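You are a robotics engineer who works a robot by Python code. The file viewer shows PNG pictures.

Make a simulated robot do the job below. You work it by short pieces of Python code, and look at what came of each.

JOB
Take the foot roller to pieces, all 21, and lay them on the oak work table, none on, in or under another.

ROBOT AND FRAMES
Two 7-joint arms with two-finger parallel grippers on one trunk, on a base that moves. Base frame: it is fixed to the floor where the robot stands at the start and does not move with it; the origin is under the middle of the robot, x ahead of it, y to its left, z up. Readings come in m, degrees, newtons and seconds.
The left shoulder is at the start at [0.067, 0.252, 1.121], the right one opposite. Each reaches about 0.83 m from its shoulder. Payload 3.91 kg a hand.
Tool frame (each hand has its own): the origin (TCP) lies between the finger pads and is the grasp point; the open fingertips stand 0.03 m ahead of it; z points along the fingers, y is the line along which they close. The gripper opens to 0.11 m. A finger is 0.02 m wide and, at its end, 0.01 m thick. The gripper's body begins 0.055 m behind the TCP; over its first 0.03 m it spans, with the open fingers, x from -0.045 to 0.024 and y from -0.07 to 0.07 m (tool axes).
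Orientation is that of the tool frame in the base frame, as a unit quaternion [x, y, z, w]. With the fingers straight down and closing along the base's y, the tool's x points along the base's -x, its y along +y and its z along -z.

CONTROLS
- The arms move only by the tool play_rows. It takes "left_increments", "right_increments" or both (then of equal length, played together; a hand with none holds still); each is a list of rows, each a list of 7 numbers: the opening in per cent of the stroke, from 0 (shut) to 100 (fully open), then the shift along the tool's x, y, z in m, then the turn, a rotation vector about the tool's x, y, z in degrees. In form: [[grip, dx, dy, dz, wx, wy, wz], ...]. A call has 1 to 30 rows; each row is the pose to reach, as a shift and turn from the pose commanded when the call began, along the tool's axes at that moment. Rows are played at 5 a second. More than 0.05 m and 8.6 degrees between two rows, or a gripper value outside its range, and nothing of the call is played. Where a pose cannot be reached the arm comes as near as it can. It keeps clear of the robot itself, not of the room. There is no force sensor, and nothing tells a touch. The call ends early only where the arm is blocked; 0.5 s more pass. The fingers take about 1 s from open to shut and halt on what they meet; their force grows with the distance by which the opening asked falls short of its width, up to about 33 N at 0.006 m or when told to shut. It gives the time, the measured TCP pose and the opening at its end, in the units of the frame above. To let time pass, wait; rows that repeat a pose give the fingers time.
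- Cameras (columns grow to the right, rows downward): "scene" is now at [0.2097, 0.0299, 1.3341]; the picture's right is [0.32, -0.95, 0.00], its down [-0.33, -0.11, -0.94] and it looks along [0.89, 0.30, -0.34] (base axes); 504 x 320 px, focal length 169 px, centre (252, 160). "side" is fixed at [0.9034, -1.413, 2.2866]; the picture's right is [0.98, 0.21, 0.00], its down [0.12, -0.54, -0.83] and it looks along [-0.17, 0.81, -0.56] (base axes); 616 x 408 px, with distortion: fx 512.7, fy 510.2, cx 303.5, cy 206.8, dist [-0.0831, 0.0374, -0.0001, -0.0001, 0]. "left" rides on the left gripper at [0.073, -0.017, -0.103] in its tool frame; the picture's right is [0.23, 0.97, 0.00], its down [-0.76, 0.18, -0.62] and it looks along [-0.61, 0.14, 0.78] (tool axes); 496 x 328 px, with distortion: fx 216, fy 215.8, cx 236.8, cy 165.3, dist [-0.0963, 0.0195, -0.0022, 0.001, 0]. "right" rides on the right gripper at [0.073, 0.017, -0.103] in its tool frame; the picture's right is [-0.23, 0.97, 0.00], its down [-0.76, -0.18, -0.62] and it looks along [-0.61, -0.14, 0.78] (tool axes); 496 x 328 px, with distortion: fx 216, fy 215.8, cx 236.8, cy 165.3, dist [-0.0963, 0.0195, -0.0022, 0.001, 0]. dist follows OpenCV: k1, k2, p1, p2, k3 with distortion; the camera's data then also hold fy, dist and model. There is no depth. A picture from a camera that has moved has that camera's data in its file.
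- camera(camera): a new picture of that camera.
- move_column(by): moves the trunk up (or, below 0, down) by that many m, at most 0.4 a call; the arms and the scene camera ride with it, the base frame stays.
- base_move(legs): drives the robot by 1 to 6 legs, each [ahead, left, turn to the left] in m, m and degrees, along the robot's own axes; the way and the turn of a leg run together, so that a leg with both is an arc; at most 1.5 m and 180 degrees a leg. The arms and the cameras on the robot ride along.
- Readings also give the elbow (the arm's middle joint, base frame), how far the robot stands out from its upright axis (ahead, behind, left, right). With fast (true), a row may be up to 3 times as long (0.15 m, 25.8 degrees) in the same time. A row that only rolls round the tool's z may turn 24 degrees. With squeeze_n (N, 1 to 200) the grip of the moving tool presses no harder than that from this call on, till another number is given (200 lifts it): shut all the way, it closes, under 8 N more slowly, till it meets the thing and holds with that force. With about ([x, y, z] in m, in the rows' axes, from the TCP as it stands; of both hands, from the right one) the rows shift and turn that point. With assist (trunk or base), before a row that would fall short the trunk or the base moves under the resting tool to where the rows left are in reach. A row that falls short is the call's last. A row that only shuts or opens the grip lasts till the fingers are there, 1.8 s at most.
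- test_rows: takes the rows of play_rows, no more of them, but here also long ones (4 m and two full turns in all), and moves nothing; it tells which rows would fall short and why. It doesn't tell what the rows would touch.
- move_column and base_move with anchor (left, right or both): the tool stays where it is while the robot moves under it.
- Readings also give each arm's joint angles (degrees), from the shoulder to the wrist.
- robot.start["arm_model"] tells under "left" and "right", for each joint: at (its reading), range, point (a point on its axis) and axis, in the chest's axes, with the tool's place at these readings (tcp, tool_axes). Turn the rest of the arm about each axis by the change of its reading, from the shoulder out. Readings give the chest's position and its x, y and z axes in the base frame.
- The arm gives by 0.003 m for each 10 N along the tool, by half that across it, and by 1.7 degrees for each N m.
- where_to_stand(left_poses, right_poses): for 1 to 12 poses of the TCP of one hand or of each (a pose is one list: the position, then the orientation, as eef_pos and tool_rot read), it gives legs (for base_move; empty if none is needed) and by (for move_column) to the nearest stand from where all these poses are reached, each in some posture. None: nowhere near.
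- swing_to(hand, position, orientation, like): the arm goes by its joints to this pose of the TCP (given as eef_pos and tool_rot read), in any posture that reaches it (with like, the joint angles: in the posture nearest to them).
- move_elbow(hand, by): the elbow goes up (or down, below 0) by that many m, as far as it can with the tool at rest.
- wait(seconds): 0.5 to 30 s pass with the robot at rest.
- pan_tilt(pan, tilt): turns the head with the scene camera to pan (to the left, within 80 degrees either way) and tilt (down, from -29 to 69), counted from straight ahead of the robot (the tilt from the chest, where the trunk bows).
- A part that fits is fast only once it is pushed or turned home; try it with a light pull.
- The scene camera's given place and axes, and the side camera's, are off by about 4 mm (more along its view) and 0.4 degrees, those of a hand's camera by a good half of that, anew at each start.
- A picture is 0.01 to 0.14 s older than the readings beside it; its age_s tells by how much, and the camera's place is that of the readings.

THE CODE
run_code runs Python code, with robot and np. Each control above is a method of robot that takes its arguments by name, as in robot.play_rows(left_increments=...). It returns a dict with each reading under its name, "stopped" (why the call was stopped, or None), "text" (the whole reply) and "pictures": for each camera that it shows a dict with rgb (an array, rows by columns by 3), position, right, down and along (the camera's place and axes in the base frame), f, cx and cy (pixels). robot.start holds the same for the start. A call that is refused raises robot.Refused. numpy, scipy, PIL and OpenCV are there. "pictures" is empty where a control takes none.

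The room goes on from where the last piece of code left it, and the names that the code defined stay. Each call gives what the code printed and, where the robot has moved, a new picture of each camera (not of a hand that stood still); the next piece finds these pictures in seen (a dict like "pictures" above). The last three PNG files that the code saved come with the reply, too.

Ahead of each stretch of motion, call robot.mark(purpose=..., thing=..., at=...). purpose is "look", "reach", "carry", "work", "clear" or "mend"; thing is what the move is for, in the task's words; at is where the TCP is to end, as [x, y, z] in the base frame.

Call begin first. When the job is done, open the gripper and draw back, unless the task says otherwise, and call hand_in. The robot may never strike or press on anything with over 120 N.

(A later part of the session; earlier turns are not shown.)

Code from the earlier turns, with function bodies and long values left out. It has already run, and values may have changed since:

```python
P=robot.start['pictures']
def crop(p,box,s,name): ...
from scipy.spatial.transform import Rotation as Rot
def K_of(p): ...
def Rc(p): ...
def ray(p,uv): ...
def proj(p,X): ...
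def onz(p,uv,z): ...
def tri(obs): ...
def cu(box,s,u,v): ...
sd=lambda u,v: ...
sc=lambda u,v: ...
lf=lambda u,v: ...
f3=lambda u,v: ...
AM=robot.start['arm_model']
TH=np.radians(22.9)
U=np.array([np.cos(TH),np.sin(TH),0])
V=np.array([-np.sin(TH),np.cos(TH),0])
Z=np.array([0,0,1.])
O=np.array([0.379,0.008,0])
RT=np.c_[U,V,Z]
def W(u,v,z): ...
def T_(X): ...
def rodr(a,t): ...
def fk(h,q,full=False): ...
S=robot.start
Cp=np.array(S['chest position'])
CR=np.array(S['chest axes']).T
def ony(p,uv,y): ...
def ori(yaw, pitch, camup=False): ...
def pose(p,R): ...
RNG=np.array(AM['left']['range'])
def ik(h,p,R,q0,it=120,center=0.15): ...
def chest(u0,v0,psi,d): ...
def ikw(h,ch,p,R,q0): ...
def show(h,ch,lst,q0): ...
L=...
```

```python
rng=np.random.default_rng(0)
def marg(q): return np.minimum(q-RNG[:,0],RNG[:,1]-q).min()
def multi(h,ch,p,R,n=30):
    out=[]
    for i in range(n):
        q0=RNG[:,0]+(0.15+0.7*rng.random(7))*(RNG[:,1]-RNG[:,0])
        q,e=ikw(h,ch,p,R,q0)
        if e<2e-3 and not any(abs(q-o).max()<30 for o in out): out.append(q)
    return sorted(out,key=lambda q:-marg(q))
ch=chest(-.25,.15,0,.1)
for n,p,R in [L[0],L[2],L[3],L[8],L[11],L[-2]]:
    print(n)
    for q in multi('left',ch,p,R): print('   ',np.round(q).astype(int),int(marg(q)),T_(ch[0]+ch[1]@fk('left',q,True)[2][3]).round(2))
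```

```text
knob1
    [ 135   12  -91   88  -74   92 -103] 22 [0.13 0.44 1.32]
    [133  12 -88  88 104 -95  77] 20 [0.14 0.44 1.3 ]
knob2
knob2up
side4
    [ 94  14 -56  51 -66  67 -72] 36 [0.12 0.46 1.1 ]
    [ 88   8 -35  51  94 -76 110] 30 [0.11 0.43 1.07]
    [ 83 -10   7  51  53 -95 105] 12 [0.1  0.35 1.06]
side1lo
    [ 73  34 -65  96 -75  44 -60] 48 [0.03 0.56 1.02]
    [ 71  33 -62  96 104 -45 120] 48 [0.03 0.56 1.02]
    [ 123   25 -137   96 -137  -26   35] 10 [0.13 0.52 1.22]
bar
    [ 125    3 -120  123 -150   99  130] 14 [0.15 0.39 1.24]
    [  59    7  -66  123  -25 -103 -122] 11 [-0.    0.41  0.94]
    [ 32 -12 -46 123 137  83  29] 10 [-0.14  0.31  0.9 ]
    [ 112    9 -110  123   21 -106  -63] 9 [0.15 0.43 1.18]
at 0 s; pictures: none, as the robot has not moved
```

```python
def rollz(R,d): return R@Rot.from_euler('z',d,degrees=True).as_matrix()
L=[('knob1',W(.233,.149,1.147),ori(0,90)),('knob1up',W(.233,.149,1.22),ori(0,90)),('knob2',W(.405,.149,1.147),ori(0,90)),('knob2up',W(.405,.149,1.2),ori(0,90)),
('platedn',W(.32,.3,.905),ori(0,90)),('r4dn',W(.3,.6,.92),ori(0,90)),('r4dn',W(.08,.3,.92),ori(0,90)),('mid',W(.3,.4,1.1),ori(-120,70,True)),
('side1',W(.233,.16,1.03),ori(-90,25,True)),('side4',W(.405,.16,1.03),ori(-90,25,True)),('side4up',W(.405,.16,1.17),ori(-90,25,True)),('side4lo',W(.405,.16,.925),ori(-90,25,True)),('side1lo',W(.233,.16,.925),ori(-90,25,True)),
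('pl',W(.35,.5,.905),ori(-45,25,True)),('pl',W(.12,.5,.905),ori(-45,25,True)),('pl',W(.2,.65,.905),ori(-45,25,True)),('pl',W(.4,.65,.905),ori(-10,25,True)),('bar',W(.2,.149,1.0),ori(0,30,True)),('barup',W(.2,.149,1.17),ori(0,30,True))]
Rr=[('hold',W(.319,.10,1.104),rollz(ori(90,0),-90)),('hold70',W(.319,.10,1.104),rollz(ori(65,0),-90)),('hold45',W(.319,.10,1.104),rollz(ori(45,0),-90)),('bar',W(.2,.149,1.0),ori(0,30,True)),('barup',W(.2,.149,1.17),ori(0,30,True)),('bar',W(.2,.149,1.0),ori(0,30))]
print(Rr[0][2][:,0]@RT)
for st in [(-.269,.105,-22.9,0),(-.269,.105,-22.9,.1),(-.26,.06,-12,.1)]:
    print(st); show('left',chest(*st),L,[135,12,-91,88,104,-92,77])
    for n,p,R in Rr:
        print('R',n,[(np.round(q).astype(int).tolist(),int(marg(q))) for q in multi('right',chest(*st),p,R,12)[:2]])
```

```text
[ 1. -0. -0.]
(-0.269, 0.105, -22.9, 0)
knob1      [ 146   48  -87  105  115 -107   85] err 0.000 margin 7 [0.18 0.44 1.24]
knob1up    [ 152   43  -86   95  119 -114   82] err 0.000 margin 0 [0.17 0.42 1.27]
knob2      [ 142   34  -93   61  102 -108   51] err 0.000 margin 6 [0.2  0.36 1.24]
knob2up    [ 147   29  -95   51  104 -113   46] err 0.000 margin 2 [0.19 0.33 1.26]
platedn    [110  72 -85 107  87 -88  58] err 0.000 margin 26 [0.13 0.54 1.11]
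r4dn       [ 79 102 -62  88  98 -80  10] err 0.000 margin 34 [-0.    0.63  1.16]
r4dn       [ 66  94 -42 144  87 -85  87] err 0.130 margin 0 [0.03 0.61 1.14]
mid        [ 124   81  -69   91  113 -114  103] err 0.000 margin 1 [0.09 0.58 1.14]
side1      [ 87  85 -59 126 130 -37 132] err 0.000 margin 17 [0.07 0.59 1.11]
side4      [ 80  55 -33  84 117 -69 126] err 0.000 margin 45 [0.15 0.49 1.02]
side4up    [101  53 -37  79 117 -78 139] err 0.000 margin 33 [0.18 0.46 1.08]
side4lo    [ 66  48 -24  80 110 -68 116] err 0.000 margin 46 [0.13 0.47 0.96]
side1lo    [ 33  67 -13 122 111 -44 129] err 0.000 margin 21 [0.04 0.58 0.99]
pl         [ -1  51  47  95 107 -58 123] err 0.000 margin 48 [-0.08  0.59  0.94]
pl         [-24  16  72 124 113 -71 117] err 0.000 margin 20 [-0.29  0.52  0.92]
pl         [-16  39  74  84 117 -83 106] err 0.000 margin 31 [-0.17  0.59  0.94]
pl         [ 30  38  60  83  61 -67 137] err 0.000 margin 35 [-0.    0.51  0.87]
bar        [ 32 -23 -18 144 -49 -93 172] err 0.094 margin 0 [-0.12  0.16  0.82]
barup      [  81  -23  -12  143  -68 -115  152] err 0.119 margin 0 [0.08 0.09 0.96]
R hold [([110, -13, -71, 35, -23, 68, 6], 10)]
R hold70 [([119, 3, -95, 73, 14, 19, -12], 26), ([102, 1, -69, 73, -53, 26, 34], 23)]
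R hold45 [([120, 5, -95, 87, -16, -15, 18], 27), ([98, 2, -68, 87, 39, -21, -64], 24)]
R bar [([117, -17, -93, 100, 28, -92, -86], 6), ([131, -18, -102, 100, -141, 84, 106], 4)]
R barup [([147, -14, -85, 95, -123, 85, 92], 8), ([142, -15, -81, 95, 53, -89, -91], 7)]
R bar [([103, -17, -85, 100, 16, -98, 81], 6), ([133, -19, -103, 100, -139, 83, -72], 4)]
(-0.269, 0.105, -22.9, 0.1)
knob1      [135  52 -90 115 105 -98  87] err 0.000 margin 17 [0.19 0.45 1.29]
knob1up    [ 142   49  -86  108  112 -105   86] err 0.000 margin 9 [0.18 0.44 1.32]
knob2      [131  40 -92  72  98 -99  56] err 0.000 margin 15 [0.21 0.38 1.28]
knob2up    [ 137   37  -92   67  100 -104   54] err 0.000 margin 10 [0.21 0.37 1.31]
platedn    [ 95  69 -82 102  79 -78  57] err 0.000 margin 37 [0.13 0.53 1.17]
r4dn       [ 76  97 -73  85  97 -65  10] err 0.000 margin 49 [0.02 0.62 1.23]
r4dn       [ 63  86 -66 144  61 -79  90] err 0.077 margin 0 [0.05 0.6  1.19]
mid        [  92   86  -52   97  110 -100   97] err 0.000 margin 15 [0.06 0.6  1.22]
side1      [ 49  78 -35 123 124 -33 121] err 0.000 margin 21 [0.06 0.59 1.15]
side4      [ 66  49 -25  81 111 -68 117] err 0.000 margin 46 [0.13 0.47 1.06]
side4up    [ 82  52 -26  84 111 -75 132] err 0.000 margin 39 [0.16 0.47 1.11]
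side4lo    [ 59  40 -19  70 105 -70 104] err 0.000 margin 45 [0.12 0.44 1.01]
side1lo    [ 25  51 -10 113 103 -51 118] err 0.000 margin 31 [0.01 0.54 1.01]
pl         [  9  41  39  84 102 -61 110] err 0.000 margin 54 [-0.07  0.55  0.99]
pl         [-21  13  60 113 109 -68 102] err 0.000 margin 31 [-0.28  0.49  1.  ]
pl         [ -9  37  64  73 113 -82  92] err 0.000 margin 32 [-0.15  0.57  1.01]
pl         [ 25  35  54  72  72 -54 124] err 0.000 margin 47 [-0.02  0.51  0.96]
bar        [ 11 -23 -12 144 -42 -64 172] err 0.087 margin 0 [-0.22  0.21  0.92]
barup      [  54  -23  -19  144  -55 -113  170] err 0.060 margin 0 [-0.02  0.12  0.96]
R hold []
R hold70 [([97, 1, -79, 68, -27, 23, 4], 24), ([78, -9, -45, 68, 98, -43, -151], 14)]
R hold45 [([102, 4, -90, 83, -32, -12, 17], 27), ([94, 4, -80, 83, 6, -10, -32], 26)]
R bar [([92, -15, -94, 96, 5, -91, -95], 8), ([117, -20, -111, 96, -154, 83, 110], 2)]
R barup [([131, -16, -90, 100, 41, -90, -84], 6), ([138, -17, -95, 100, -133, 84, 102], 6)]
R bar [([78, -15, -85, 96, -7, -91, 70], 8), ([52, -21, -67, 96, 151, 82, -136], 1)]
(-0.26, 0.06, -12, 0.1)
knob1      [135  43 -91 109 105 -96  79] err 0.000 margin 19 [0.15 0.44 1.3 ]
knob1up    [ 142   41  -87  103  112 -103   77] err 0.000 margin 11 [0.14 0.43 1.33]
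knob2      [131  27 -93  62  99 -98  48] err 0.000 margin 16 [0.18 0.35 1.29]
knob2up    [ 136   25  -92   57  100 -103   45] err 0.000 margin 11 [0.17 0.34 1.31]
platedn    [100  57 -86  94  79 -79  50] err 0.000 margin 35 [0.1  0.51 1.16]
r4dn       [ 88  80 -73  73  89 -76   4] err 0.000 margin 39 [0.   0.59 1.18]
r4dn       [ 77  79 -75 144  65 -82  79] err 0.014 margin 0 [-0.    0.59  1.17]
mid        [ 116   72  -78   87  109 -101   91] err 0.000 margin 14 [0.05 0.57 1.22]
side1      [ 62  65 -43 115 119 -46 122] err 0.000 margin 28 [0.02 0.56 1.1 ]
side4      [ 78  38 -34  69 110 -74 112] err 0.000 margin 40 [0.12 0.43 1.06]
side4up    [ 92  40 -34  73 111 -80 126] err 0.000 margin 34 [0.14 0.44 1.12]
side4lo    [ 71  31 -29  57 105 -75  98] err 0.000 margin 39 [0.1  0.4  1.02]
side1lo    [ 40  47 -23 106 104 -58 114] err 0.000 margin 38 [-0.02  0.51  1.  ]
pl         [ 29  45  22  73 101 -65 107] err 0.000 margin 50 [-0.06  0.52  0.99]
pl         [-14  26  51 107 108 -69 103] err 0.000 margin 36 [-0.28  0.49  0.99]
pl         [  7  48  48  63 112 -84  90] err 0.000 margin 31 [-0.14  0.56  1.02]
pl         [ 41  40  35  59  76 -51 119] err 0.000 margin 53 [-0.02  0.5   0.99]
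bar        [ 13 -23 -15 143 -34 -67 172] err 0.046 margin 0 [-0.22  0.17  0.92]
barup      [  54  -23  -20  144  -45 -114  171] err 0.041 margin 0 [-0.02  0.12  0.96]
R hold [([93, 2, -63, 58, -40, 55, 7], 25)]
R hold70 [([103, 14, -89, 84, 18, 8, -33], 37), ([97, 13, -81, 84, -32, 9, 12], 36)]
R hold45 [([94, 13, -82, 95, -12, -23, -12], 35), ([77, 7, -61, 95, 17, -24, -61], 30)]
R bar [([74, -14, -81, 98, -14, -98, -110], 9), ([119, -19, -113, 98, -149, 91, 117], 3)]
R barup [([135, -14, -93, 101, 47, -95, -75], 8), ([141, -15, -96, 102, -129, 91, 109], 8)]
R bar [([59, -17, -71, 98, -28, -92, 55], 5), ([122, -20, -115, 98, -146, 89, -60], 2)]
at 0 s; pictures: none, as the robot has not moved
```

```python
def brief(r):
    print({k:v for k,v in r.items() if k not in('pictures','text','arm_model')})
robot.mark(purpose='reach',thing='near knob of the foot roller',at=W(.233,.149,1.22).tolist())
r=robot.move_column(by=0.1); brief(r); print(r['text']); last=r
```

```text
{'stopped': None, 'clock': 1.8, 'left_eef_pos': [0.4014, 0.4444, 1.4567], 'left_tool_rot': [0.0, 1.0, 0.0, -0.004], 'left_opening': 0.1099, 'left_joint angles': [-2.3, 145.9, 26.7, 57.3, 138.1, -115.2, 0.7], 'left_elbow': [0.1344, 0.429, 1.4958], 'right_eef_pos': [0.3651, 0.0377, 1.3909], 'right_tool_rot': [-0.001, 1.0, -0.001, -0.001], 'right_opening': 0.11, 'right_joint angles': [140.5, 0.5, -74.8, 67.8, -58.8, 115.3, -100.6], 'right_elbow': [0.2915, -0.2278, 1.4379], 'trunk travel left (down, up)': [-0.485, 0.029], 'robot x, y, heading': [-0.0013, 0.0002, -0.1], 'stands out': [0.448, 0.28, 0.514, 0.313], 'chest position': [0.0089, 0.0002, 1.2369], 'chest axes': [[0.97, -0.0001, -0.243], [0.0001, 1.0, -0.0001], [0.243, 0.0, 0.97]], 'head pan, tilt': [18.5, 20.1]}
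clock: 1.8
left_eef_pos: [0.4014, 0.4444, 1.4567]
left_tool_rot: [0.0, 1.0, 0.0, -0.004]
left_opening: 0.1099
left_joint angles: [-2.3, 145.9, 26.7, 57.3, 138.1, -115.2, 0.7]
left_elbow: [0.1344, 0.429, 1.4958]
right_eef_pos: [0.3651, 0.0377, 1.3909]
right_tool_rot: [-0.001, 1.0, -0.001, -0.001]
right_opening: 0.11
right_joint angles: [140.5, 0.5, -74.8, 67.8, -58.8, 115.3, -100.6]
right_elbow: [0.2915, -0.2278, 1.4379]
trunk travel left (down, up): [-0.485, 0.029]
robot x, y, heading: [-0.0013, 0.0002, -0.1]
stands out: [0.448, 0.28, 0.514, 0.313]
chest position: [0.0089, 0.0002, 1.2369]
chest axes: [[0.97, -0.0001, -0.243], [0.0001, 1.0, -0.0001], [0.243, 0.0, 0.97]]
head pan, tilt: [18.5, 20.1]
at 2 s; pictures: scene, right, left, side
```

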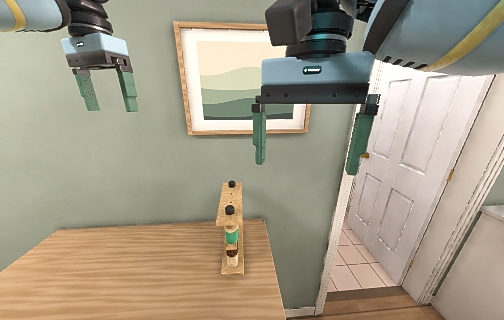

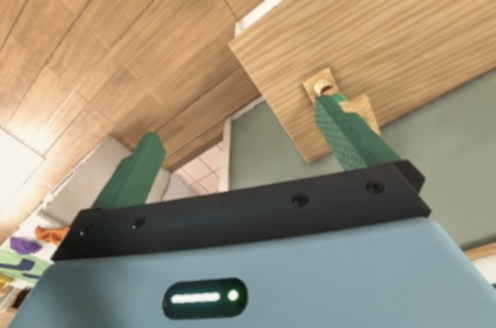

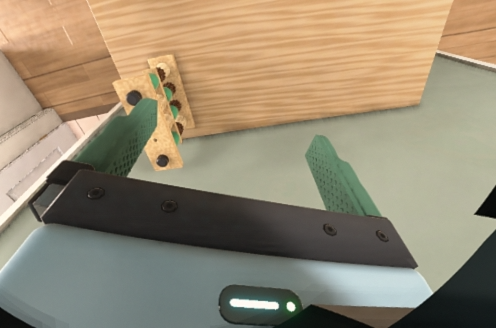

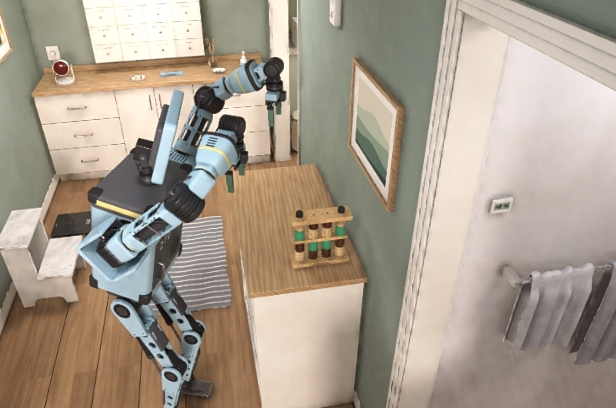

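```python
P1=dict(seen)
Cp=np.array(r['chest position']);CR=np.array(r['chest axes']).T
for y in (0.1,0.15): print('left knee',ony(seen['side'],(197,333),y),'right knee',ony(seen['side'],(184,365),-y))
L[4:7]=[('platedn',W(.32,.3,.905),ori(0,90)),('r4dn',W(.3,.6,.92),ori(0,90)),('r4dn',W(.15,.45,.92),ori(0,90))]
L[-2:]=[('side',W(.233,.16,1.03),ori(-90,25,True)),('bar',W(.21,.149,1.02),ori(0,65)),('barup',W(.21,.149,1.17),ori(0,65))]
for st in [(-.22,.06,-12,0),(-.21,.08,-5,0),(-.21,.02,0,0)]:
    print(st); show('left',chest(*st),L,[135,12,-91,88,104,-92,77])
    for n,p,R in Rr[:2]+[('bar',W(.21,.149,1.02),ori(0,65))]:
        print('R',n,[(np.round(q).astype(int).tolist(),int(marg(q))) for q in multi('right',chest(*st),p,R,12)[:2]])
```

```text
left knee [0.0719 0.1    0.4681] right knee [ 0.092  -0.1     0.4827]
left knee [0.0444 0.15   0.408 ] right knee [ 0.1229 -0.15    0.5514]
(-0.22, 0.06, -12, 0)
knob1      [124  42 -96 110 106 -92  79] err 0.000 margin 23 [0.15 0.45 1.32]
knob1up    [130  40 -92 104 113 -99  78] err 0.000 margin 16 [0.14 0.44 1.35]
knob2      [118  27 -96  64 101 -95  49] err 0.000 margin 19 [0.18 0.36 1.3 ]
knob2up    [ 122   25  -95   59  103 -101   47] err 0.000 margin 14 [0.18 0.35 1.33]
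platedn    [ 85  56 -87  94  78 -78  51] err 0.000 margin 37 [0.11 0.51 1.17]
r4dn       [ 72  80 -73  75  89 -74   6] err 0.000 margin 40 [0.   0.6  1.19]
r4dn       [ 55  96 -68 125  77 -66  45] err 0.000 margin 18 [-0.07  0.63  1.24]
mid        [103  72 -81  89 110 -98  91] err 0.000 margin 16 [0.05 0.58 1.23]
side1      [ 49  64 -45 115 118 -45 122] err 0.000 margin 28 [0.03 0.56 1.11]
side4      [ 63  37 -34  70 109 -73 111] err 0.000 margin 41 [0.12 0.44 1.07]
side4up    [ 76  39 -34  74 110 -79 126] err 0.000 margin 36 [0.14 0.44 1.13]
side4lo    [ 56  30 -29  57 104 -74  97] err 0.000 margin 40 [0.11 0.4  1.03]
side1lo    [ 25  46 -24 105 103 -57 114] err 0.000 margin 38 [-0.02  0.51  1.  ]
pl         [ 14  43  22  74 100 -64 106] err 0.000 margin 51 [-0.06  0.53  1.  ]
pl         [-24  22  52 107 104 -72 103] err 0.000 margin 36 [-0.28  0.48  0.99]
pl         [ -7  46  48  64 110 -84  90] err 0.000 margin 31 [-0.14  0.56  1.02]
pl         [ 27  38  38  60  73 -52 118] err 0.000 margin 54 [-0.02  0.5   0.99]
side       [ 31  49 -17 115 102 -63 130] err 0.000 margin 28 [0.   0.52 1.02]
bar        [101  45 -95 133  59 -91 101] err 0.000 margin 11 [0.16 0.46 1.22]
barup      [127  44 -93 129  86 -93  96] err 0.000 margin 14 [0.14 0.46 1.33]
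R hold [([77, 3, -63, 59, -40, 55, 7], 26), ([65, -9, -31, 59, 103, -71, -162], 9)]
R hold70 [([90, 15, -93, 85, 37, 10, -50], 38), ([85, 15, -86, 85, 2, 8, -20], 38)]
R bar [([101, -13, -94, 86, 62, -86, 89], 9), ([111, -14, -103, 86, -108, 76, -87], 8)]
(-0.21, 0.08, -5, 0)
knob1      [123  30 -96 103 107 -90  78] err 0.000 margin 24 [0.14 0.44 1.33]
knob1up    [129  28 -92  98 113 -97  75] err 0.000 margin 18 [0.13 0.44 1.36]
knob2      [116  12 -94  52 100 -96  45] err 0.000 margin 18 [0.17 0.34 1.3 ]
knob2up    [ 120   10  -93   46  102 -101   42] err 0.000 margin 13 [0.16 0.33 1.32]
platedn    [ 88  44 -90  89  79 -79  51] err 0.000 margin 36 [0.11 0.51 1.16]
r4dn       [ 81  70 -79  74  85 -77   9] err 0.000 margin 37 [-0.    0.62  1.18]
r4dn       [ 69  83 -77 124  74 -75  48] err 0.000 margin 20 [-0.07  0.65  1.2 ]
mid        [106  60 -85  86 111 -96  93] err 0.000 margin 18 [0.05 0.59 1.24]
side1      [ 62  54 -58 111 114 -45 126] err 0.000 margin 32 [0.03 0.57 1.1 ]
side4      [ 69  26 -40  63 107 -74 110] err 0.000 margin 41 [0.12 0.43 1.08]
side4up    [ 81  28 -40  68 109 -79 125] err 0.000 margin 36 [0.14 0.44 1.14]
side4lo    [ 63  19 -36  48 103 -74  95] err 0.000 margin 40 [0.11 0.4  1.04]
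side1lo    [ 36  38 -34 101  98 -59 116] err 0.000 margin 42 [-0.02  0.51  0.99]
pl         [ 23  42   7  75  99 -60 109] err 0.000 margin 54 [-0.07  0.55  1.  ]
pl         [-21  28  40 111 102 -67 107] err 0.000 margin 33 [-0.29  0.51  0.98]
pl         [  1  46  35  70 110 -79  93] err 0.000 margin 35 [-0.16  0.58  1.02]
pl         [ 34  32  29  62  67 -52 120] err 0.000 margin 51 [-0.02  0.51  0.98]
side       [ 43  41 -30 111  98 -64 132] err 0.000 margin 32 [0.01 0.52 1.02]
bar        [103  32 -97 126  61 -89 101] err 0.000 margin 17 [0.15 0.46 1.22]
barup      [127  32 -93 123  86 -90  95] err 0.000 margin 20 [0.13 0.46 1.34]
R hold [([83, 21, -78, 75, -18, 43, -2], 44), ([67, 14, -49, 75, -54, 54, 18], 36)]
R hold70 [([82, 28, -83, 96, 2, 3, -22], 47), ([95, 28, -100, 96, -99, -13, 90], 47)]
R bar [([104, -3, -96, 98, 64, -87, 98], 20), ([111, -4, -103, 98, -111, 80, -79], 19)]
(-0.21, 0.02, 0, 0)
knob1      [123  33 -96 103 106 -91  70] err 0.000 margin 24 [0.1  0.43 1.32]
knob1up    [129  31 -92  97 113 -98  68] err 0.000 margin 17 [0.09 0.42 1.36]
knob2      [116  11 -94  48 100 -96  37] err 0.000 margin 18 [0.14 0.31 1.3 ]
knob2up    [ 120    8  -93   41  101 -102   34] err 0.000 margin 13 [0.14 0.29 1.32]
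platedn    [ 88  42 -89  83  80 -79  41] err 0.000 margin 36 [0.07 0.47 1.16]
r4dn       [ 84  60 -79  55  85 -79  -5] err 0.000 margin 35 [0.   0.54 1.17]
r4dn       [ 72  81 -77 115  77 -75  35] err 0.000 margin 29 [-0.11  0.6   1.19]
mid        [108  55 -88  74 110 -99  82] err 0.000 margin 15 [0.03 0.53 1.25]
side1      [ 55  50 -45 105 115 -59 120] err 0.000 margin 38 [-0.01  0.51  1.07]
side4      [ 74  23 -41  52 109 -81 102] err 0.000 margin 34 [0.1  0.38 1.09]
side4up    [ 85  25 -40  58 111 -85 117] err 0.000 margin 29 [0.12 0.39 1.15]
side4lo    [ 70  15 -35  32 103 -82  85] err 0.000 margin 30 [0.1  0.34 1.07]
side1lo    [ 38  37 -31  95 103 -68 109] err 0.000 margin 46 [-0.05  0.46  0.99]
pl         [ 39  41   2  56  99 -69  99] err 0.000 margin 46 [-0.05  0.49  1.02]
pl         [-14  37  36  98 107 -70 102] err 0.000 margin 44 [-0.28  0.49  1.  ]
pl         [ 24  53  19  45 109 -87  83] err 0.000 margin 27 [-0.12  0.54  1.05]
pl         [ 52  38  14  34  81 -50 103] err 0.000 margin 31 [0.   0.48 1.05]
side       [ 46  42 -31 105 106 -69 124] err 0.000 margin 38 [-0.02  0.48  1.03]
bar        [100  38 -94 128  59 -87  91] err 0.000 margin 16 [0.1  0.46 1.21]
barup      [124  38 -91 124  85 -89  86] err 0.000 margin 19 [0.08 0.45 1.33]
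R hold [([85, 22, -82, 78, -13, 35, -5], 44), ([69, 16, -56, 78, -51, 44, 18], 38)]
R hold70 [([79, 26, -80, 97, -2, -5, -20], 46), ([76, 25, -75, 97, 36, -6, -62], 46)]
R bar [([103, -8, -96, 90, 64, -88, 100], 15), ([110, -9, -102, 90, -109, 81, -77], 14)]
at 2 s; pictures: none, as the robot has not moved
```

```python
r=robot.base_move(legs=[[0.155,-0.012,18]]); brief(r)
robot.mark(purpose='look',thing='foot roller and oak work table',at=r['left_eef_pos'])
r=robot.pan_tilt(pan=28,tilt=36); brief(r); last=r
print(T_(r['robot x, y, heading'][:2]+[0]))
```

```text
{'stopped': "stopped in leg 1: the robot was blocked (the scanner: something stands in the base's way); the commanded pose is now the measured one", 'clock': 6.9, 'left_eef_pos': [0.4013, 0.5175, 1.4582], 'left_tool_rot': [-0.1, 0.995, 0.0, 0.0], 'left_opening': 0.1099, 'left_joint angles': [-2.0, 145.9, 26.7, 57.3, 138.1, -115.2, 0.7], 'left_elbow': [0.1403, 0.45, 1.4976], 'right_eef_pos': [0.447, 0.111, 1.3934], 'right_tool_rot': [-0.1, 0.995, 0.0, 0.001], 'right_opening': 0.11, 'right_joint angles': [140.8, 0.5, -74.7, 67.8, -58.7, 115.3, -100.5], 'right_elbow': [0.4261, -0.1589, 1.4393], 'trunk travel left (down, up)': [-0.486, 0.029], 'robot x, y, heading': [0.0989, 0.0022, 11.4], 'stands out': [0.444, 0.28, 0.514, 0.313], 'chest position': [0.1049, 0.0036, 1.2363], 'chest axes': [[0.9511, 0.1926, -0.2415], [-0.1984, 0.9801, 0.0], [0.2367, 0.0479, 0.9704]], 'head pan, tilt': [18.5, 20.1], 'stopped in leg 1': "the robot was blocked (the scanner: something stands in the base's way); the commanded pose is now the measured one"}
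{'stopped': None, 'clock': 8.1, 'left_eef_pos': [0.4012, 0.5175, 1.4582], 'left_tool_rot': [-0.1, 0.995, 0.0, 0.0], 'left_opening': 0.1099, 'left_joint angles': [-2.0, 145.9, 26.7, 57.3, 138.1, -115.2, 0.7], 'left_elbow': [0.1403, 0.45, 1.4976], 'right_eef_pos': [0.447, 0.111, 1.3935], 'right_tool_rot': [-0.1, 0.995, 0.0, 0.001], 'right_opening': 0.11, 'right_joint angles': [140.8, 0.5, -74.7, 67.8, -58.7, 115.3, -100.5], 'right_elbow': [0.4261, -0.1589, 1.4393], 'trunk travel left (down, up)': [-0.486, 0.029], 'robot x, y, heading': [0.0989, 0.0022, 11.4], 'stands out': [0.444, 0.28, 0.514, 0.313], 'chest position': [0.1049, 0.0035, 1.2363], 'chest axes': [[0.9511, 0.1926, -0.2415], [-0.1984, 0.9801, 0.0], [0.2367, 0.0479, 0.9704]], 'head pan, tilt': [28.1, 36.0]}
[-0.2603  0.1037  0.    ]
at 8 s; pictures: scene, right, left, side
```

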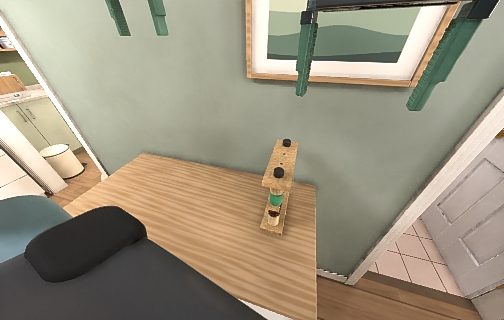

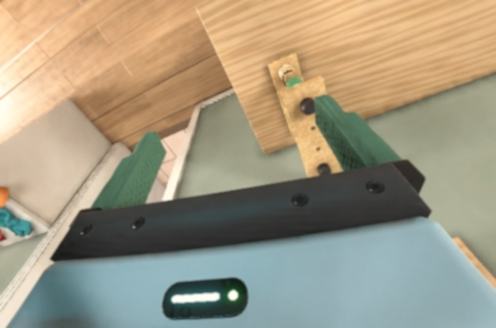

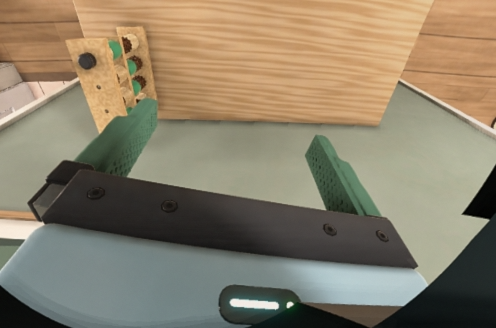

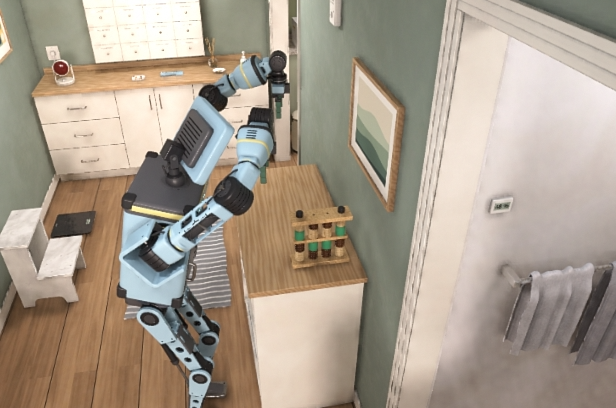

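```python
P2=dict(seen)
def chest_now(r): return np.array(r['chest position']),np.array(r['chest axes']).T
for st in [chest_now(last),chest(-.26,.104,-24,0),chest(-.26,.06,-22,0)]:
    print(); show('left',st,L,[135,12,-91,88,104,-92,77])
    for n,p,R in Rr[:3]:
        print('R',n,[(np.round(q).astype(int).tolist(),int(marg(q))) for q in multi('right',st,p,R,10)[:2]])
crop(P2['left'],(55,15,175,145),8,'a.png')
crop(P2['right'],(250,40,360,190),7,'b.png')
crop(P2['scene'],(245,125,315,245),8,'c.png')
```

```text
knob1      [122  32 -97  96 105 -92  75] err 0.000 margin 23 [0.12 0.44 1.32]
knob1up    [128  30 -93  90 111 -99  72] err 0.000 margin 16 [0.11 0.43 1.35]
knob2      [114   9 -91  33  95 -99  36] err 0.000 margin 16 [0.14 0.3  1.29]
knob2up    [ 118    1  -86   17   89 -105   27] err 0.000 margin 10 [0.13 0.26 1.31]
platedn    [ 88  45 -88  81  80 -79  49] err 0.000 margin 36 [0.1  0.51 1.16]
r4dn       [ 79  71 -78  69  86 -77   9] err 0.000 margin 37 [0.   0.62 1.18]
r4dn       [ 69  84 -76 120  76 -74  50] err 0.000 margin 23 [-0.06  0.65  1.2 ]
mid        [106  61 -84  79 110 -97  92] err 0.000 margin 17 [0.05 0.58 1.24]
side1      [ 59  54 -52 106 113 -47 126] err 0.000 margin 38 [0.03 0.56 1.09]
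side4      [ 72  25 -35  51 105 -76 106] err 0.000 margin 39 [0.11 0.42 1.09]
side4up    [ 83  28 -35  57 105 -81 121] err 0.000 margin 33 [0.13 0.42 1.15]
side4lo    [ 69  17 -28  32  99 -77  88] err 0.000 margin 29 [0.11 0.37 1.07]
side1lo    [ 35  35 -26  95  96 -63 116] err 0.000 margin 48 [-0.03  0.5   0.98]
pl         [ 23  42  11  71  97 -59 109] err 0.000 margin 55 [-0.07  0.55  1.  ]
pl         [-21  25  42 111  99 -64 110] err 0.000 margin 33 [-0.3   0.53  0.98]
pl         [ -2  44  41  70 108 -77  95] err 0.000 margin 37 [-0.17  0.6   1.01]
pl         [ 36  32  36  59  63 -51 120] err 0.000 margin 52 [-0.03  0.51  0.99]
side       [ 42  39 -24 106  96 -66 132] err 0.000 margin 38 [0.   0.51 1.01]
bar        [102  36 -95 120  61 -88  97] err 0.000 margin 24 [0.13 0.46 1.22]
barup      [125  35 -94 117  84 -91  92] err 0.000 margin 24 [0.11 0.46 1.33]
R hold [([88, 3, -79, 41, -15, 64, -6], 25), ([105, -2, -130, 41, -137, -68, 154], 17)]
R hold70 [([89, 17, -90, 75, 10, 19, -23], 39), ([106, 13, -116, 75, -117, -29, 122], 30)]
R hold45 [([84, 18, -85, 89, -26, -14, 8], 40), ([75, 16, -73, 89, 6, -12, -34], 39)]

knob1      [124  50 -96 110 105 -94  83] err 0.000 margin 20 [0.17 0.45 1.31]
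knob1up    [ 130   48  -93  104  111 -101   82] err 0.000 margin 13 [0.16 0.44 1.34]
knob2      [118  37 -97  64  99 -96  52] err 0.000 margin 18 [0.19 0.37 1.3 ]
knob2up    [ 123   34  -96   59  101 -102   50] err 0.000 margin 13 [0.19 0.36 1.32]
platedn    [ 81  66 -83  96  79 -77  55] err 0.000 margin 38 [0.13 0.53 1.17]
r4dn       [ 61  93 -72  81  97 -66  10] err 0.000 margin 48 [0.02 0.62 1.23]
r4dn       [ 50 105 -71 129  78 -56  53] err 0.000 margin 15 [-0.02  0.63  1.29]
mid        [ 88  83 -64  93 109 -98  96] err 0.000 margin 16 [0.06 0.6  1.23]
side1      [ 37  74 -36 117 122 -36 122] err 0.000 margin 26 [0.06 0.58 1.14]
side4      [ 55  45 -25  73 109 -70 114] err 0.000 margin 44 [0.13 0.46 1.07]
side4up    [ 69  48 -25  78 109 -77 129] err 0.000 margin 38 [0.15 0.46 1.12]
side4lo    [ 49  36 -19  61 103 -72 100] err 0.000 margin 43 [0.11 0.42 1.02]
side1lo    [ 15  47 -11 107 101 -53 117] err 0.000 margin 36 [-0.    0.53  1.  ]
pl         [  0  40  38  80  99 -61 109] err 0.000 margin 53 [-0.07  0.54  0.99]
pl         [-28  11  60 112 103 -71 105] err 0.000 margin 32 [-0.28  0.49  0.98]
pl         [-18  36  64  72 109 -82  93] err 0.000 margin 32 [-0.16  0.57  1.01]
pl         [ 18  33  57  68  66 -56 121] err 0.000 margin 51 [-0.02  0.49  0.97]
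side       [ 20  51  -4 117  99 -60 134] err 0.000 margin 26 [0.02 0.54 1.02]
bar        [100  52 -94 132  59 -93 104] err 0.000 margin 12 [0.18 0.45 1.22]
barup      [128  51 -94 129  86 -96  99] err 0.000 margin 15 [0.16 0.46 1.32]
R hold []
R hold70 [([91, -3, -92, 56, 4, 30, -17], 20), ([77, -6, -65, 56, -46, 36, 9], 17)]
R hold45 [([87, 1, -89, 74, -60, -6, 43], 24), ([78, 0, -77, 74, 52, -5, -80], 23)]

knob1      [124  55 -96 112 104 -95  79] err 0.000 margin 19 [0.15 0.44 1.3 ]
knob1up    [ 131   52  -93  106  111 -103   78] err 0.000 margin 12 [0.14 0.43 1.33]
knob2      [118  39 -97  66  99 -97  48] err 0.000 margin 18 [0.18 0.36 1.3 ]
knob2up    [ 123   37  -96   61  100 -102   46] err 0.000 margin 12 [0.18 0.35 1.32]
platedn    [ 80  68 -82  94  80 -76  49] err 0.000 margin 38 [0.1  0.51 1.17]
r4dn       [ 62  90 -71  71  97 -68   2] err 0.000 margin 46 [0.01 0.58 1.22]
r4dn       [ 51 107 -73 124  82 -54  44] err 0.000 margin 20 [-0.05  0.6   1.29]
mid        [  91   83  -67   87  108 -101   89] err 0.000 margin 14 [0.05 0.56 1.23]
side1      [ 25  73 -22 115 125 -43 116] err 0.000 margin 28 [0.02 0.56 1.13]
side4      [ 56  46 -23  70 110 -75 110] err 0.000 margin 40 [0.11 0.43 1.07]
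side4up    [ 70  49 -25  74 111 -81 126] err 0.000 margin 34 [0.14 0.43 1.13]
side4lo    [ 51  37 -19  57 105 -76  96] err 0.000 margin 39 [0.1  0.39 1.03]
side1lo    [ 13  49  -8 105 106 -57 111] err 0.000 margin 39 [-0.02  0.51  1.01]
pl         [  6  43  37  71 100 -67 104] err 0.000 margin 48 [-0.06  0.51  1.  ]
pl         [-26  17  61 104 105 -75 102] err 0.000 margin 39 [-0.27  0.47  0.99]
pl         [-14  44  61  58 110 -86  87] err 0.000 margin 28 [-0.13  0.55  1.03]
pl         [ 19  42  49  55  77 -52 114] err 0.000 margin 52 [-0.01  0.49  1.  ]
side       [ 17  53   0 115 105 -63 128] err 0.000 margin 28 [-0.    0.52  1.03]
bar        [ 97  58 -90 135  58 -92  98] err 0.000 margin 9 [0.14 0.46 1.21]
barup      [126  57 -92 131  85 -97  94] err 0.000 margin 12 [0.14 0.46 1.31]
R hold []
R hold70 [([90, -5, -92, 57, 7, 25, -19], 17), ([78, -7, -68, 57, -43, 30, 9], 15)]
R hold45 [([83, -2, -84, 73, -20, -7, -2], 20), ([66, -8, -60, 73, -125, 16, 77], 15)]
at 8 s; pictures: a.png, b.png, c.png
```

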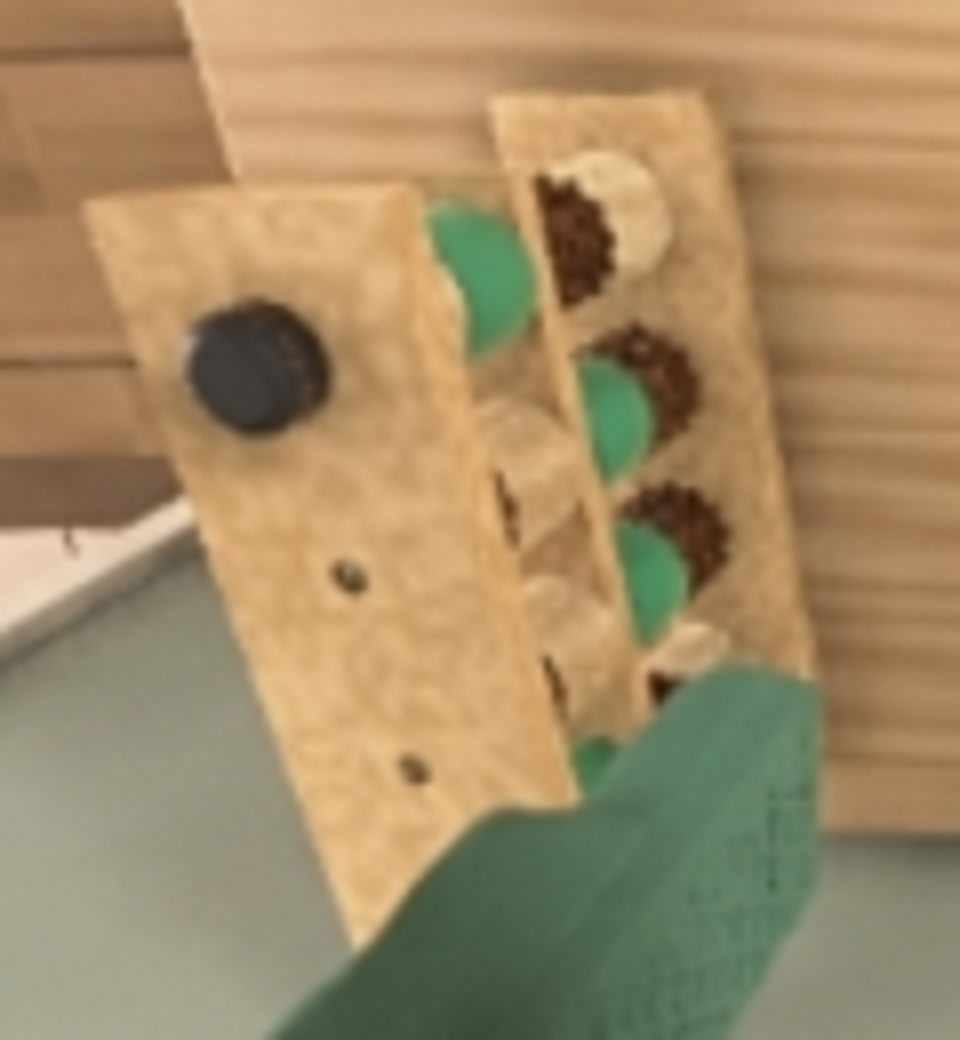

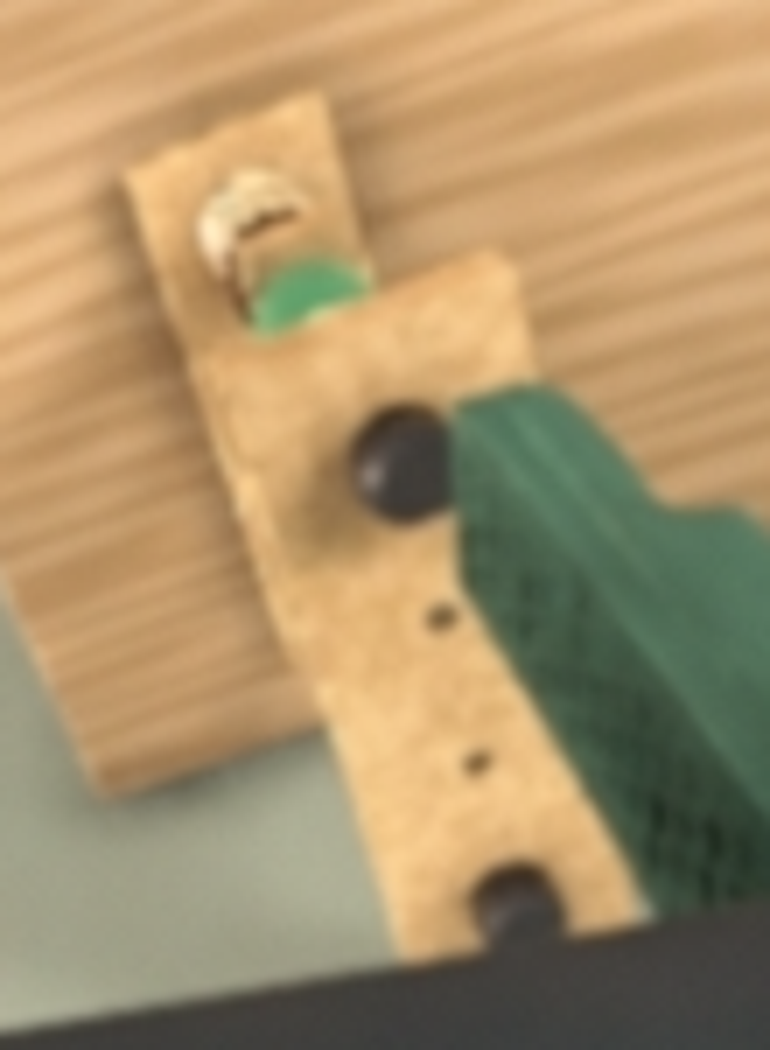

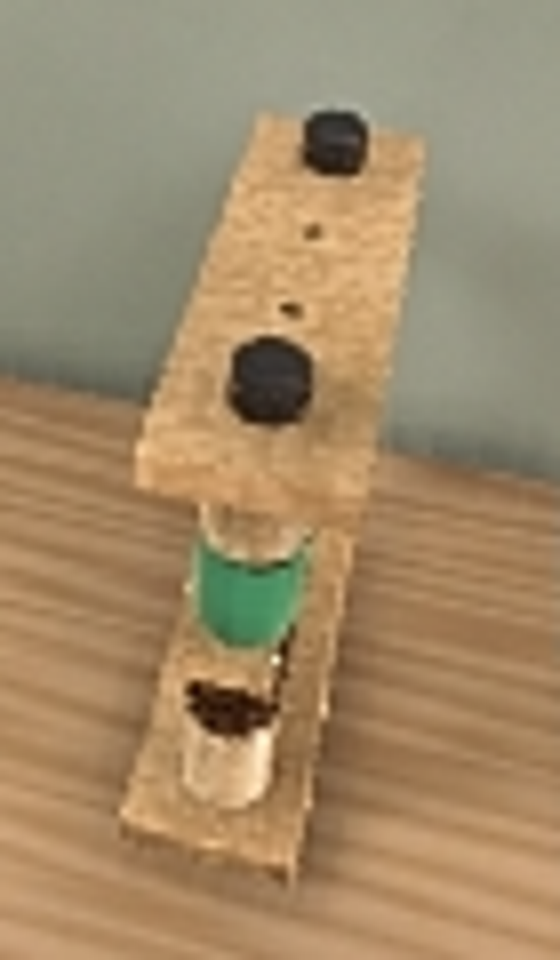

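```python
from scipy.spatial.transform import Slerp
def meas(h,r=None):
    r=r or last; return np.array(r[h+'_eef_pos']),Rot.from_quat(r[h+'_tool_rot']).as_matrix()
CMD={h:[*meas(h),0.11] for h in('left','right')}
def wp(p=None,R=None,g=None,v=0.2,t=0): return dict(p=p,R=R,g=g,v=v,t=t)
def plan(h,wps,win=0.5,wmax=40.,start=None):
    p,R,g=start or CMD[h]; dt=0.01
    ps=[p];qs=[Rot.from_matrix(R).as_quat()];gs=[g]
    for w in wps:
        p2=p if w['p'] is None else np.array(w['p'],float); R2=R if w['R'] is None else w['R']; g2=g if w['g'] is None else w['g']
        rv=Rot.from_matrix(R.T@R2).as_rotvec()
        T=max(np.linalg.norm(p2-p)/w['v'],np.degrees(np.linalg.norm(rv))/wmax,w['t'],dt)
        n=int(np.ceil(T/dt)); s=np.arange(1,n+1)/n
        ps+=list(p+np.outer(s,p2-p)); gs+=list(g+s*(g2-g)); qs+=list((Rot.from_matrix(R)*Rot.from_rotvec(np.outer(s,rv))).as_quat())
        p,R,g=p2,R2,g2
    qs=np.array(qs)
    for i in range(1,len(qs)):
        if qs[i]@qs[i-1]<0: qs[i]*=-1
    X=np.c_[np.array(ps),qs,np.array(gs)]; k=max(1,int(win/dt))
    X=np.r_[np.repeat(X[:1],k-1,0),X,np.repeat(X[-1:],k-1,0)]
    c=np.cumsum(np.r_[np.zeros((1,8)),X],0); X=(c[k:]-c[:-k])/k
    n=max(1,int(np.ceil((len(X)-1)*dt/0.2)))
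    X=X[np.round(np.arange(1,n+1)/n*(len(X)-1)).astype(int)]
    return [(x[:3],Rot.from_quat(x[3:7]).as_matrix(),x[7]) for x in X]
def rows_of(h,tr):
    p0,R0,_=CMD[h]
    return [[float(np.clip(g/0.11*100,0,100))]+(R0.T@(p-p0)).tolist()+np.degrees(Rot.from_matrix(R0.T@R).as_rotvec()).tolist() for p,R,g in tr]
def status(r=None):
    r=r or last
    for h in('left','right'):
        p,R=meas(h,r); c=CMD[h]
        print(h,'T',T_(p),'dev mm',((p-c[0])@RT*1000).round(1),'deg',(np.degrees(Rot.from_matrix(R@c[1].T).as_rotvec())@RT).round(1),'open',r[h+'_opening'],'q',np.round(r[h+'_joint angles']).astype(int),'elbow',T_(r[h+'_elbow']).round(2))
    print('clock',r['clock'],'stopped',r['stopped'],'chest z',r['chest position'][2])
def play(trs,test=False,**kw):
    global last
    n=max(len(t) for t in trs.values())
    trs={h:t+[t[-1]]*(n-len(t)) for h,t in trs.items()}
    if test:
        idx=np.unique(np.round(np.linspace(0,n-1,min(n,30))).astype(int))
        r=robot.test_rows(**{h+'_increments':rows_of(h,[t[i] for i in idx]) for h,t in trs.items()}); print('rows',n,'|',r['text']); return r
    for i in range(0,n,30):
        r=robot.play_rows(**{h+'_increments':rows_of(h,t[i:i+30]) for h,t in trs.items()},**kw); last=r
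        if r['stopped']:
            print('STOPPED',r['text'])
            for h,t in trs.items(): CMD[h]=[*meas(h),t[min(i+29,n-1)][2]]
            raise RuntimeError('stopped')
        for h,t in trs.items(): CMD[h]=list(t[min(i+29,n-1)])
    return r
def go(h,wps,test=False,win=0.5,**kw): return play({h:plan(h,wps,win)},test,**kw)
def mark(purpose,thing,at): robot.mark(purpose=purpose,thing=thing,at=[float(x) for x in at])
RH=rollz(ori(65,0),-90)
pre=W(.281,.046,1.104)
wR=[wp(W(.19,-.02,1.22),Slerp([0,1],Rot.from_matrix([CMD['right'][1],RH]))(0.65).as_matrix(),0.08),wp(pre,RH,0.05)]
go('right',wR,test=True)
ch=chest_now(last)
qk,e=ikw('left',ch,W(.233,.149,1.205),ori(0,90),[128,30,-93,90,111,-99,72]); print(qk,e)
q0=np.array(last['left_joint angles'])
for s in np.linspace(0,1,11):
    p,R,pts,_=fk('left',q0+s*(qk-q0),True); print(T_(ch[0]+ch[1]@p).round(3),T_(ch[0]+ch[1]@pts[5]).round(3),((ch[1]@R[:,2])@RT).round(2))
```

```text
rows 24 | right hand would fall short: row 19, 20, 21, 22, 23, 24 (row 19: joint 5, 7 at its end (1 is at the shoulder); short by 0.023 m and 8.0 degrees; another posture of the arm reaches the last pose; with assist the robot looks for a place from which the rows are in reach)
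[126.8311  30.5518 -94.0208  91.4272 109.9061 -97.1317  72.8724] 1.9160549607381747e-07
[0.218 0.46  1.458] [0.218 0.46  1.648] [ 0. -0. -1.]
[0.179 0.572 1.435] [0.167 0.595 1.623] [ 0.06 -0.12 -0.99]
[0.149 0.648 1.373] [0.132 0.698 1.556] [ 0.09 -0.26 -0.96]
[0.144 0.678 1.291] [0.129 0.755 1.464] [ 0.08 -0.41 -0.91]
[0.165 0.658 1.211] [0.159 0.76  1.371] [ 0.03 -0.53 -0.84]
[0.203 0.596 1.154] [0.213 0.713 1.303] [-0.05 -0.61 -0.79]
[0.242 0.505 1.128] [0.272 0.623 1.274] [-0.16 -0.62 -0.77]
[0.267 0.4   1.133] [0.313 0.505 1.285] [-0.24 -0.55 -0.8 ]
[0.271 0.298 1.155] [0.32  0.376 1.321] [-0.26 -0.41 -0.88]
[0.256 0.211 1.182] [0.29  0.253 1.364] [-0.18 -0.22 -0.96]
[0.233 0.149 1.205] [0.233 0.149 1.395] [ 0.  0. -1.]
at 8 s; pictures: scene, side
```

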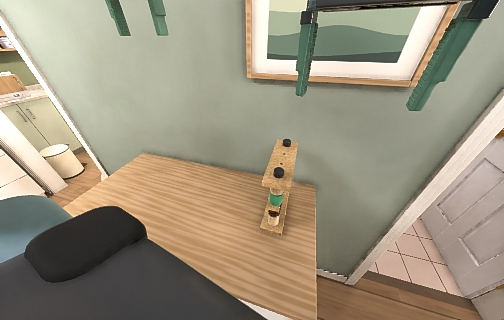

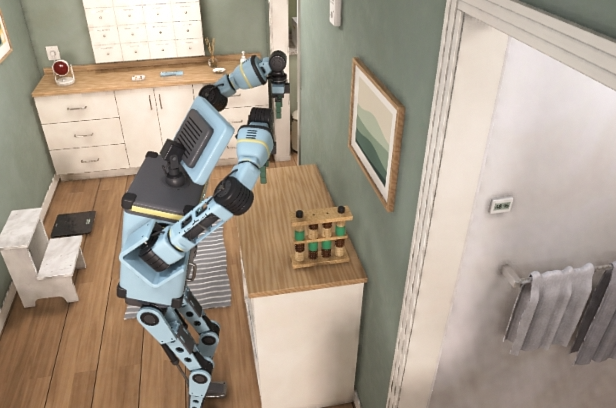

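```python
for yaw in (75,82):
  for roll in (-90,90):
    RH=rollz(ori(yaw,0),roll)
    tip=W(.319,.129,1.104); pre=tip-0.085*RH[:,2]
    print(yaw,roll,T_(pre))
    wR=[wp(W(.21,0.0,1.21),Slerp([0,1],Rot.from_matrix([CMD['right'][1],RH]))(0.7).as_matrix(),0.08),wp(pre,RH,0.05),wp(tip-0.03*RH[:,2])]
    go('right',wR,test=True)
RH=rollz(ori(80,0),-90); pre=tip-0.085*RH[:,2]
qr,e=ikw('right',ch,pre,RH,[85,15,-80,65,-20,40,0]); print(qr,e)
q0=np.array(last['right_joint angles'])
for s in np.linspace(0,1,11):
    p,R,pts,_=fk('right',q0+s*(qr-q0),True); print(T_(ch[0]+ch[1]@p).round(3),T_(ch[0]+ch[1]@pts[5]).round(3),((ch[1]@R[:,2])@RT).round(2))
```

```text
75 -90 [0.297  0.0469 1.104 ]
rows 27 | right hand would fall short: row 20, 21, 22, 23, 24, 25, 26, 27 (row 20: joint 5, 7 at its end (1 is at the shoulder); short by 0.012 m and 4.0 degrees; another posture of the arm reaches the last pose; with assist the robot looks for a place from which the rows are in reach)
75 90 [0.297  0.0469 1.104 ]
rows 16 | every row is in reach
82 -90 [0.3072 0.0448 1.104 ]
rows 27 | every row is in reach
82 90 [0.3072 0.0448 1.104 ]
rows 16 | every row is in reach
[ 83.5745  18.6964 -76.313   65.4435 -18.4982  46.7094  -2.6947] 8.718514839983495e-07
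[0.102 0.067 1.393] [0.101 0.067 1.583] [ 0. -0. -1.]
[0.12  0.076 1.366] [0.139 0.044 1.552] [-0.1   0.17 -0.98]
[0.137 0.085 1.341] [0.174 0.02  1.516] [-0.2   0.34 -0.92]
[0.154 0.092 1.318] [ 0.206 -0.003  1.475] [-0.27  0.5  -0.82]
[0.173 0.097 1.297] [ 0.232 -0.025  1.43 ] [-0.31  0.64 -0.7 ]
[0.193 0.099 1.275] [ 0.253 -0.047  1.381] [-0.32  0.77 -0.56]
[0.215 0.097 1.251] [ 0.269 -0.068  1.329] [-0.28  0.87 -0.41]
[0.239 0.09  1.223] [ 0.279 -0.088  1.274] [-0.21  0.94 -0.27]
[0.263 0.08  1.19 ] [ 0.283 -0.107  1.218] [-0.11  0.98 -0.15]
[0.285 0.065 1.151] [ 0.28  -0.125  1.161] [ 0.03  1.   -0.05]
[0.304 0.045 1.104] [ 0.271 -0.142  1.104] [ 0.17  0.98 -0.  ]
at 8 s; pictures: scene, side
```

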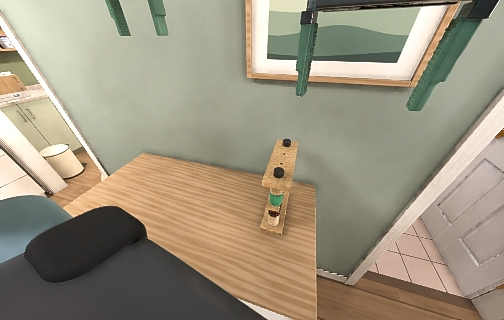

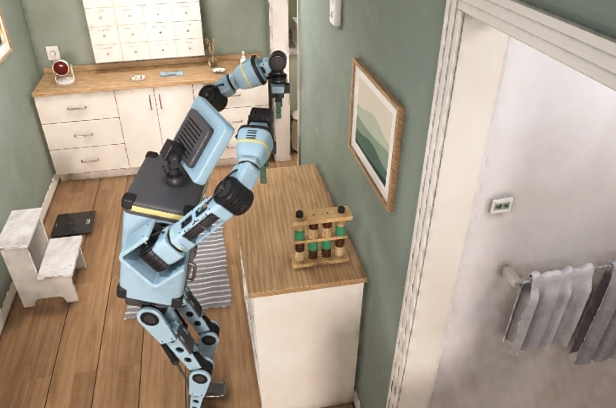

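```python
RH=rollz(ori(82,0),90); tip=W(.319,.129,1.104); pre=tip-0.09*RH[:,2]
wR=[wp(W(.21,0.0,1.21),Slerp([0,1],Rot.from_matrix([CMD['right'][1],RH]))(0.7).as_matrix(),0.08),wp(pre,RH,0.05,v=0.15)]
mark('reach','top plate of the foot roller, to steady it',pre)
go('right',wR); status()
pk=W(.233,.149,1.23)
mark('reach','near knob of the foot roller',pk)
last=robot.swing_to(hand='left',position=pk.tolist(),orientation=Rot.from_matrix(ori(0,90)).as_quat().tolist(),like=[128,30,-93,88,111,-100,72])
CMD['left']=[pk,ori(0,90),0.11]; status(); print(last['text'][:300])
```

```text
left T [0.2187 0.4606 1.4582] dev mm [-0.  -0.1  0. ] deg [0. 0. 0.] open 0.1099 q [  -2  146   27   57  138 -115    1] elbow [-0.05  0.5   1.5 ]
right T [0.3051 0.0376 1.1045] dev mm [-1.4 -2.2  0.5] deg [-0.1 -0.2 -0. ] open 0.05 q [  73   13  -52   63  -46   58 -170] elbow [-0.01 -0.26  1.08]
clock 12.0 stopped None chest z 1.2362
left T [0.2342 0.1491 1.2304] dev mm [1.2 0.1 0.4] deg [-0.   0.   0.1] open 0.1099 q [129  30 -93  89 112 -99  72] elbow [0.11 0.43 1.36]
right T [0.3053 0.0378 1.1043] dev mm [-1.2 -2.1  0.3] deg [-0.1 -0.2 -0. ] open 0.05 q [  73   13  -54   63  -45   57 -170] elbow [-0.01 -0.26  1.08]
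clock 18.3 stopped None chest z 1.2361
clock: 18.3
left_eef_pos: [0.5367, 0.2365, 1.2304]
left_tool_rot: [-0.199, 0.98, 0.0, 0.0]
left_opening: 0.1099
left_joint angles: [129.1, 29.7, -93.4, 89.1, 111.7, -99.2, 72.0]
left_elbow: [0.3171, 0.4463, 1.357]
right_eef_pos: [0.6455, 0.1616, 1.1043]
right_tool_rot: [-0.093, 0.701, 0.701, -0.09]
at 18 s; pictures: scene, right, left, side
```

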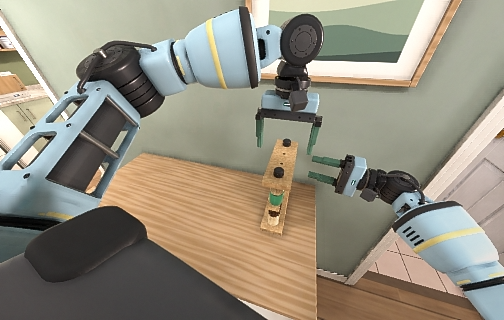

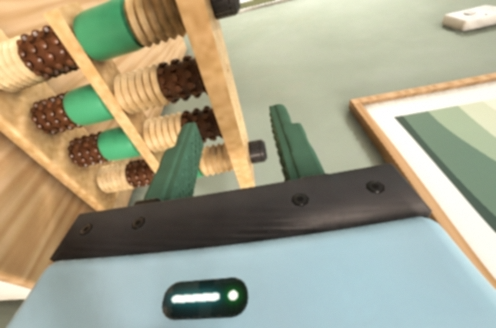

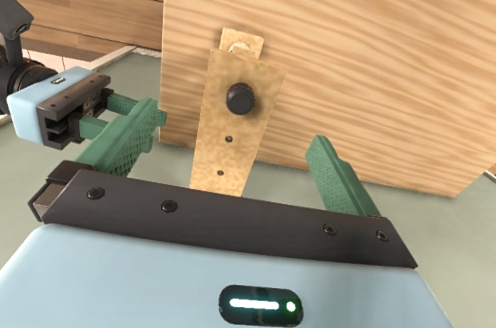

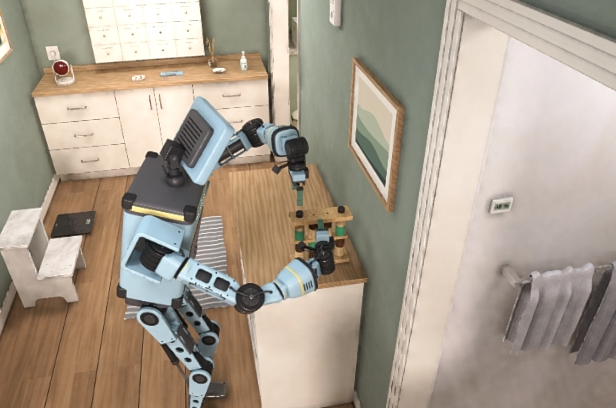

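```python
P3=dict(seen); R3=last
crop(P3['left'],(170,15,310,205),6,'a.png')
crop(P3['right'],(0,0,290,215),5,'b.png')
crop(P3['scene'],(245,100,375,245),7,'c.png')
```

```text
at 18 s; pictures: a.png, b.png, c.png
```

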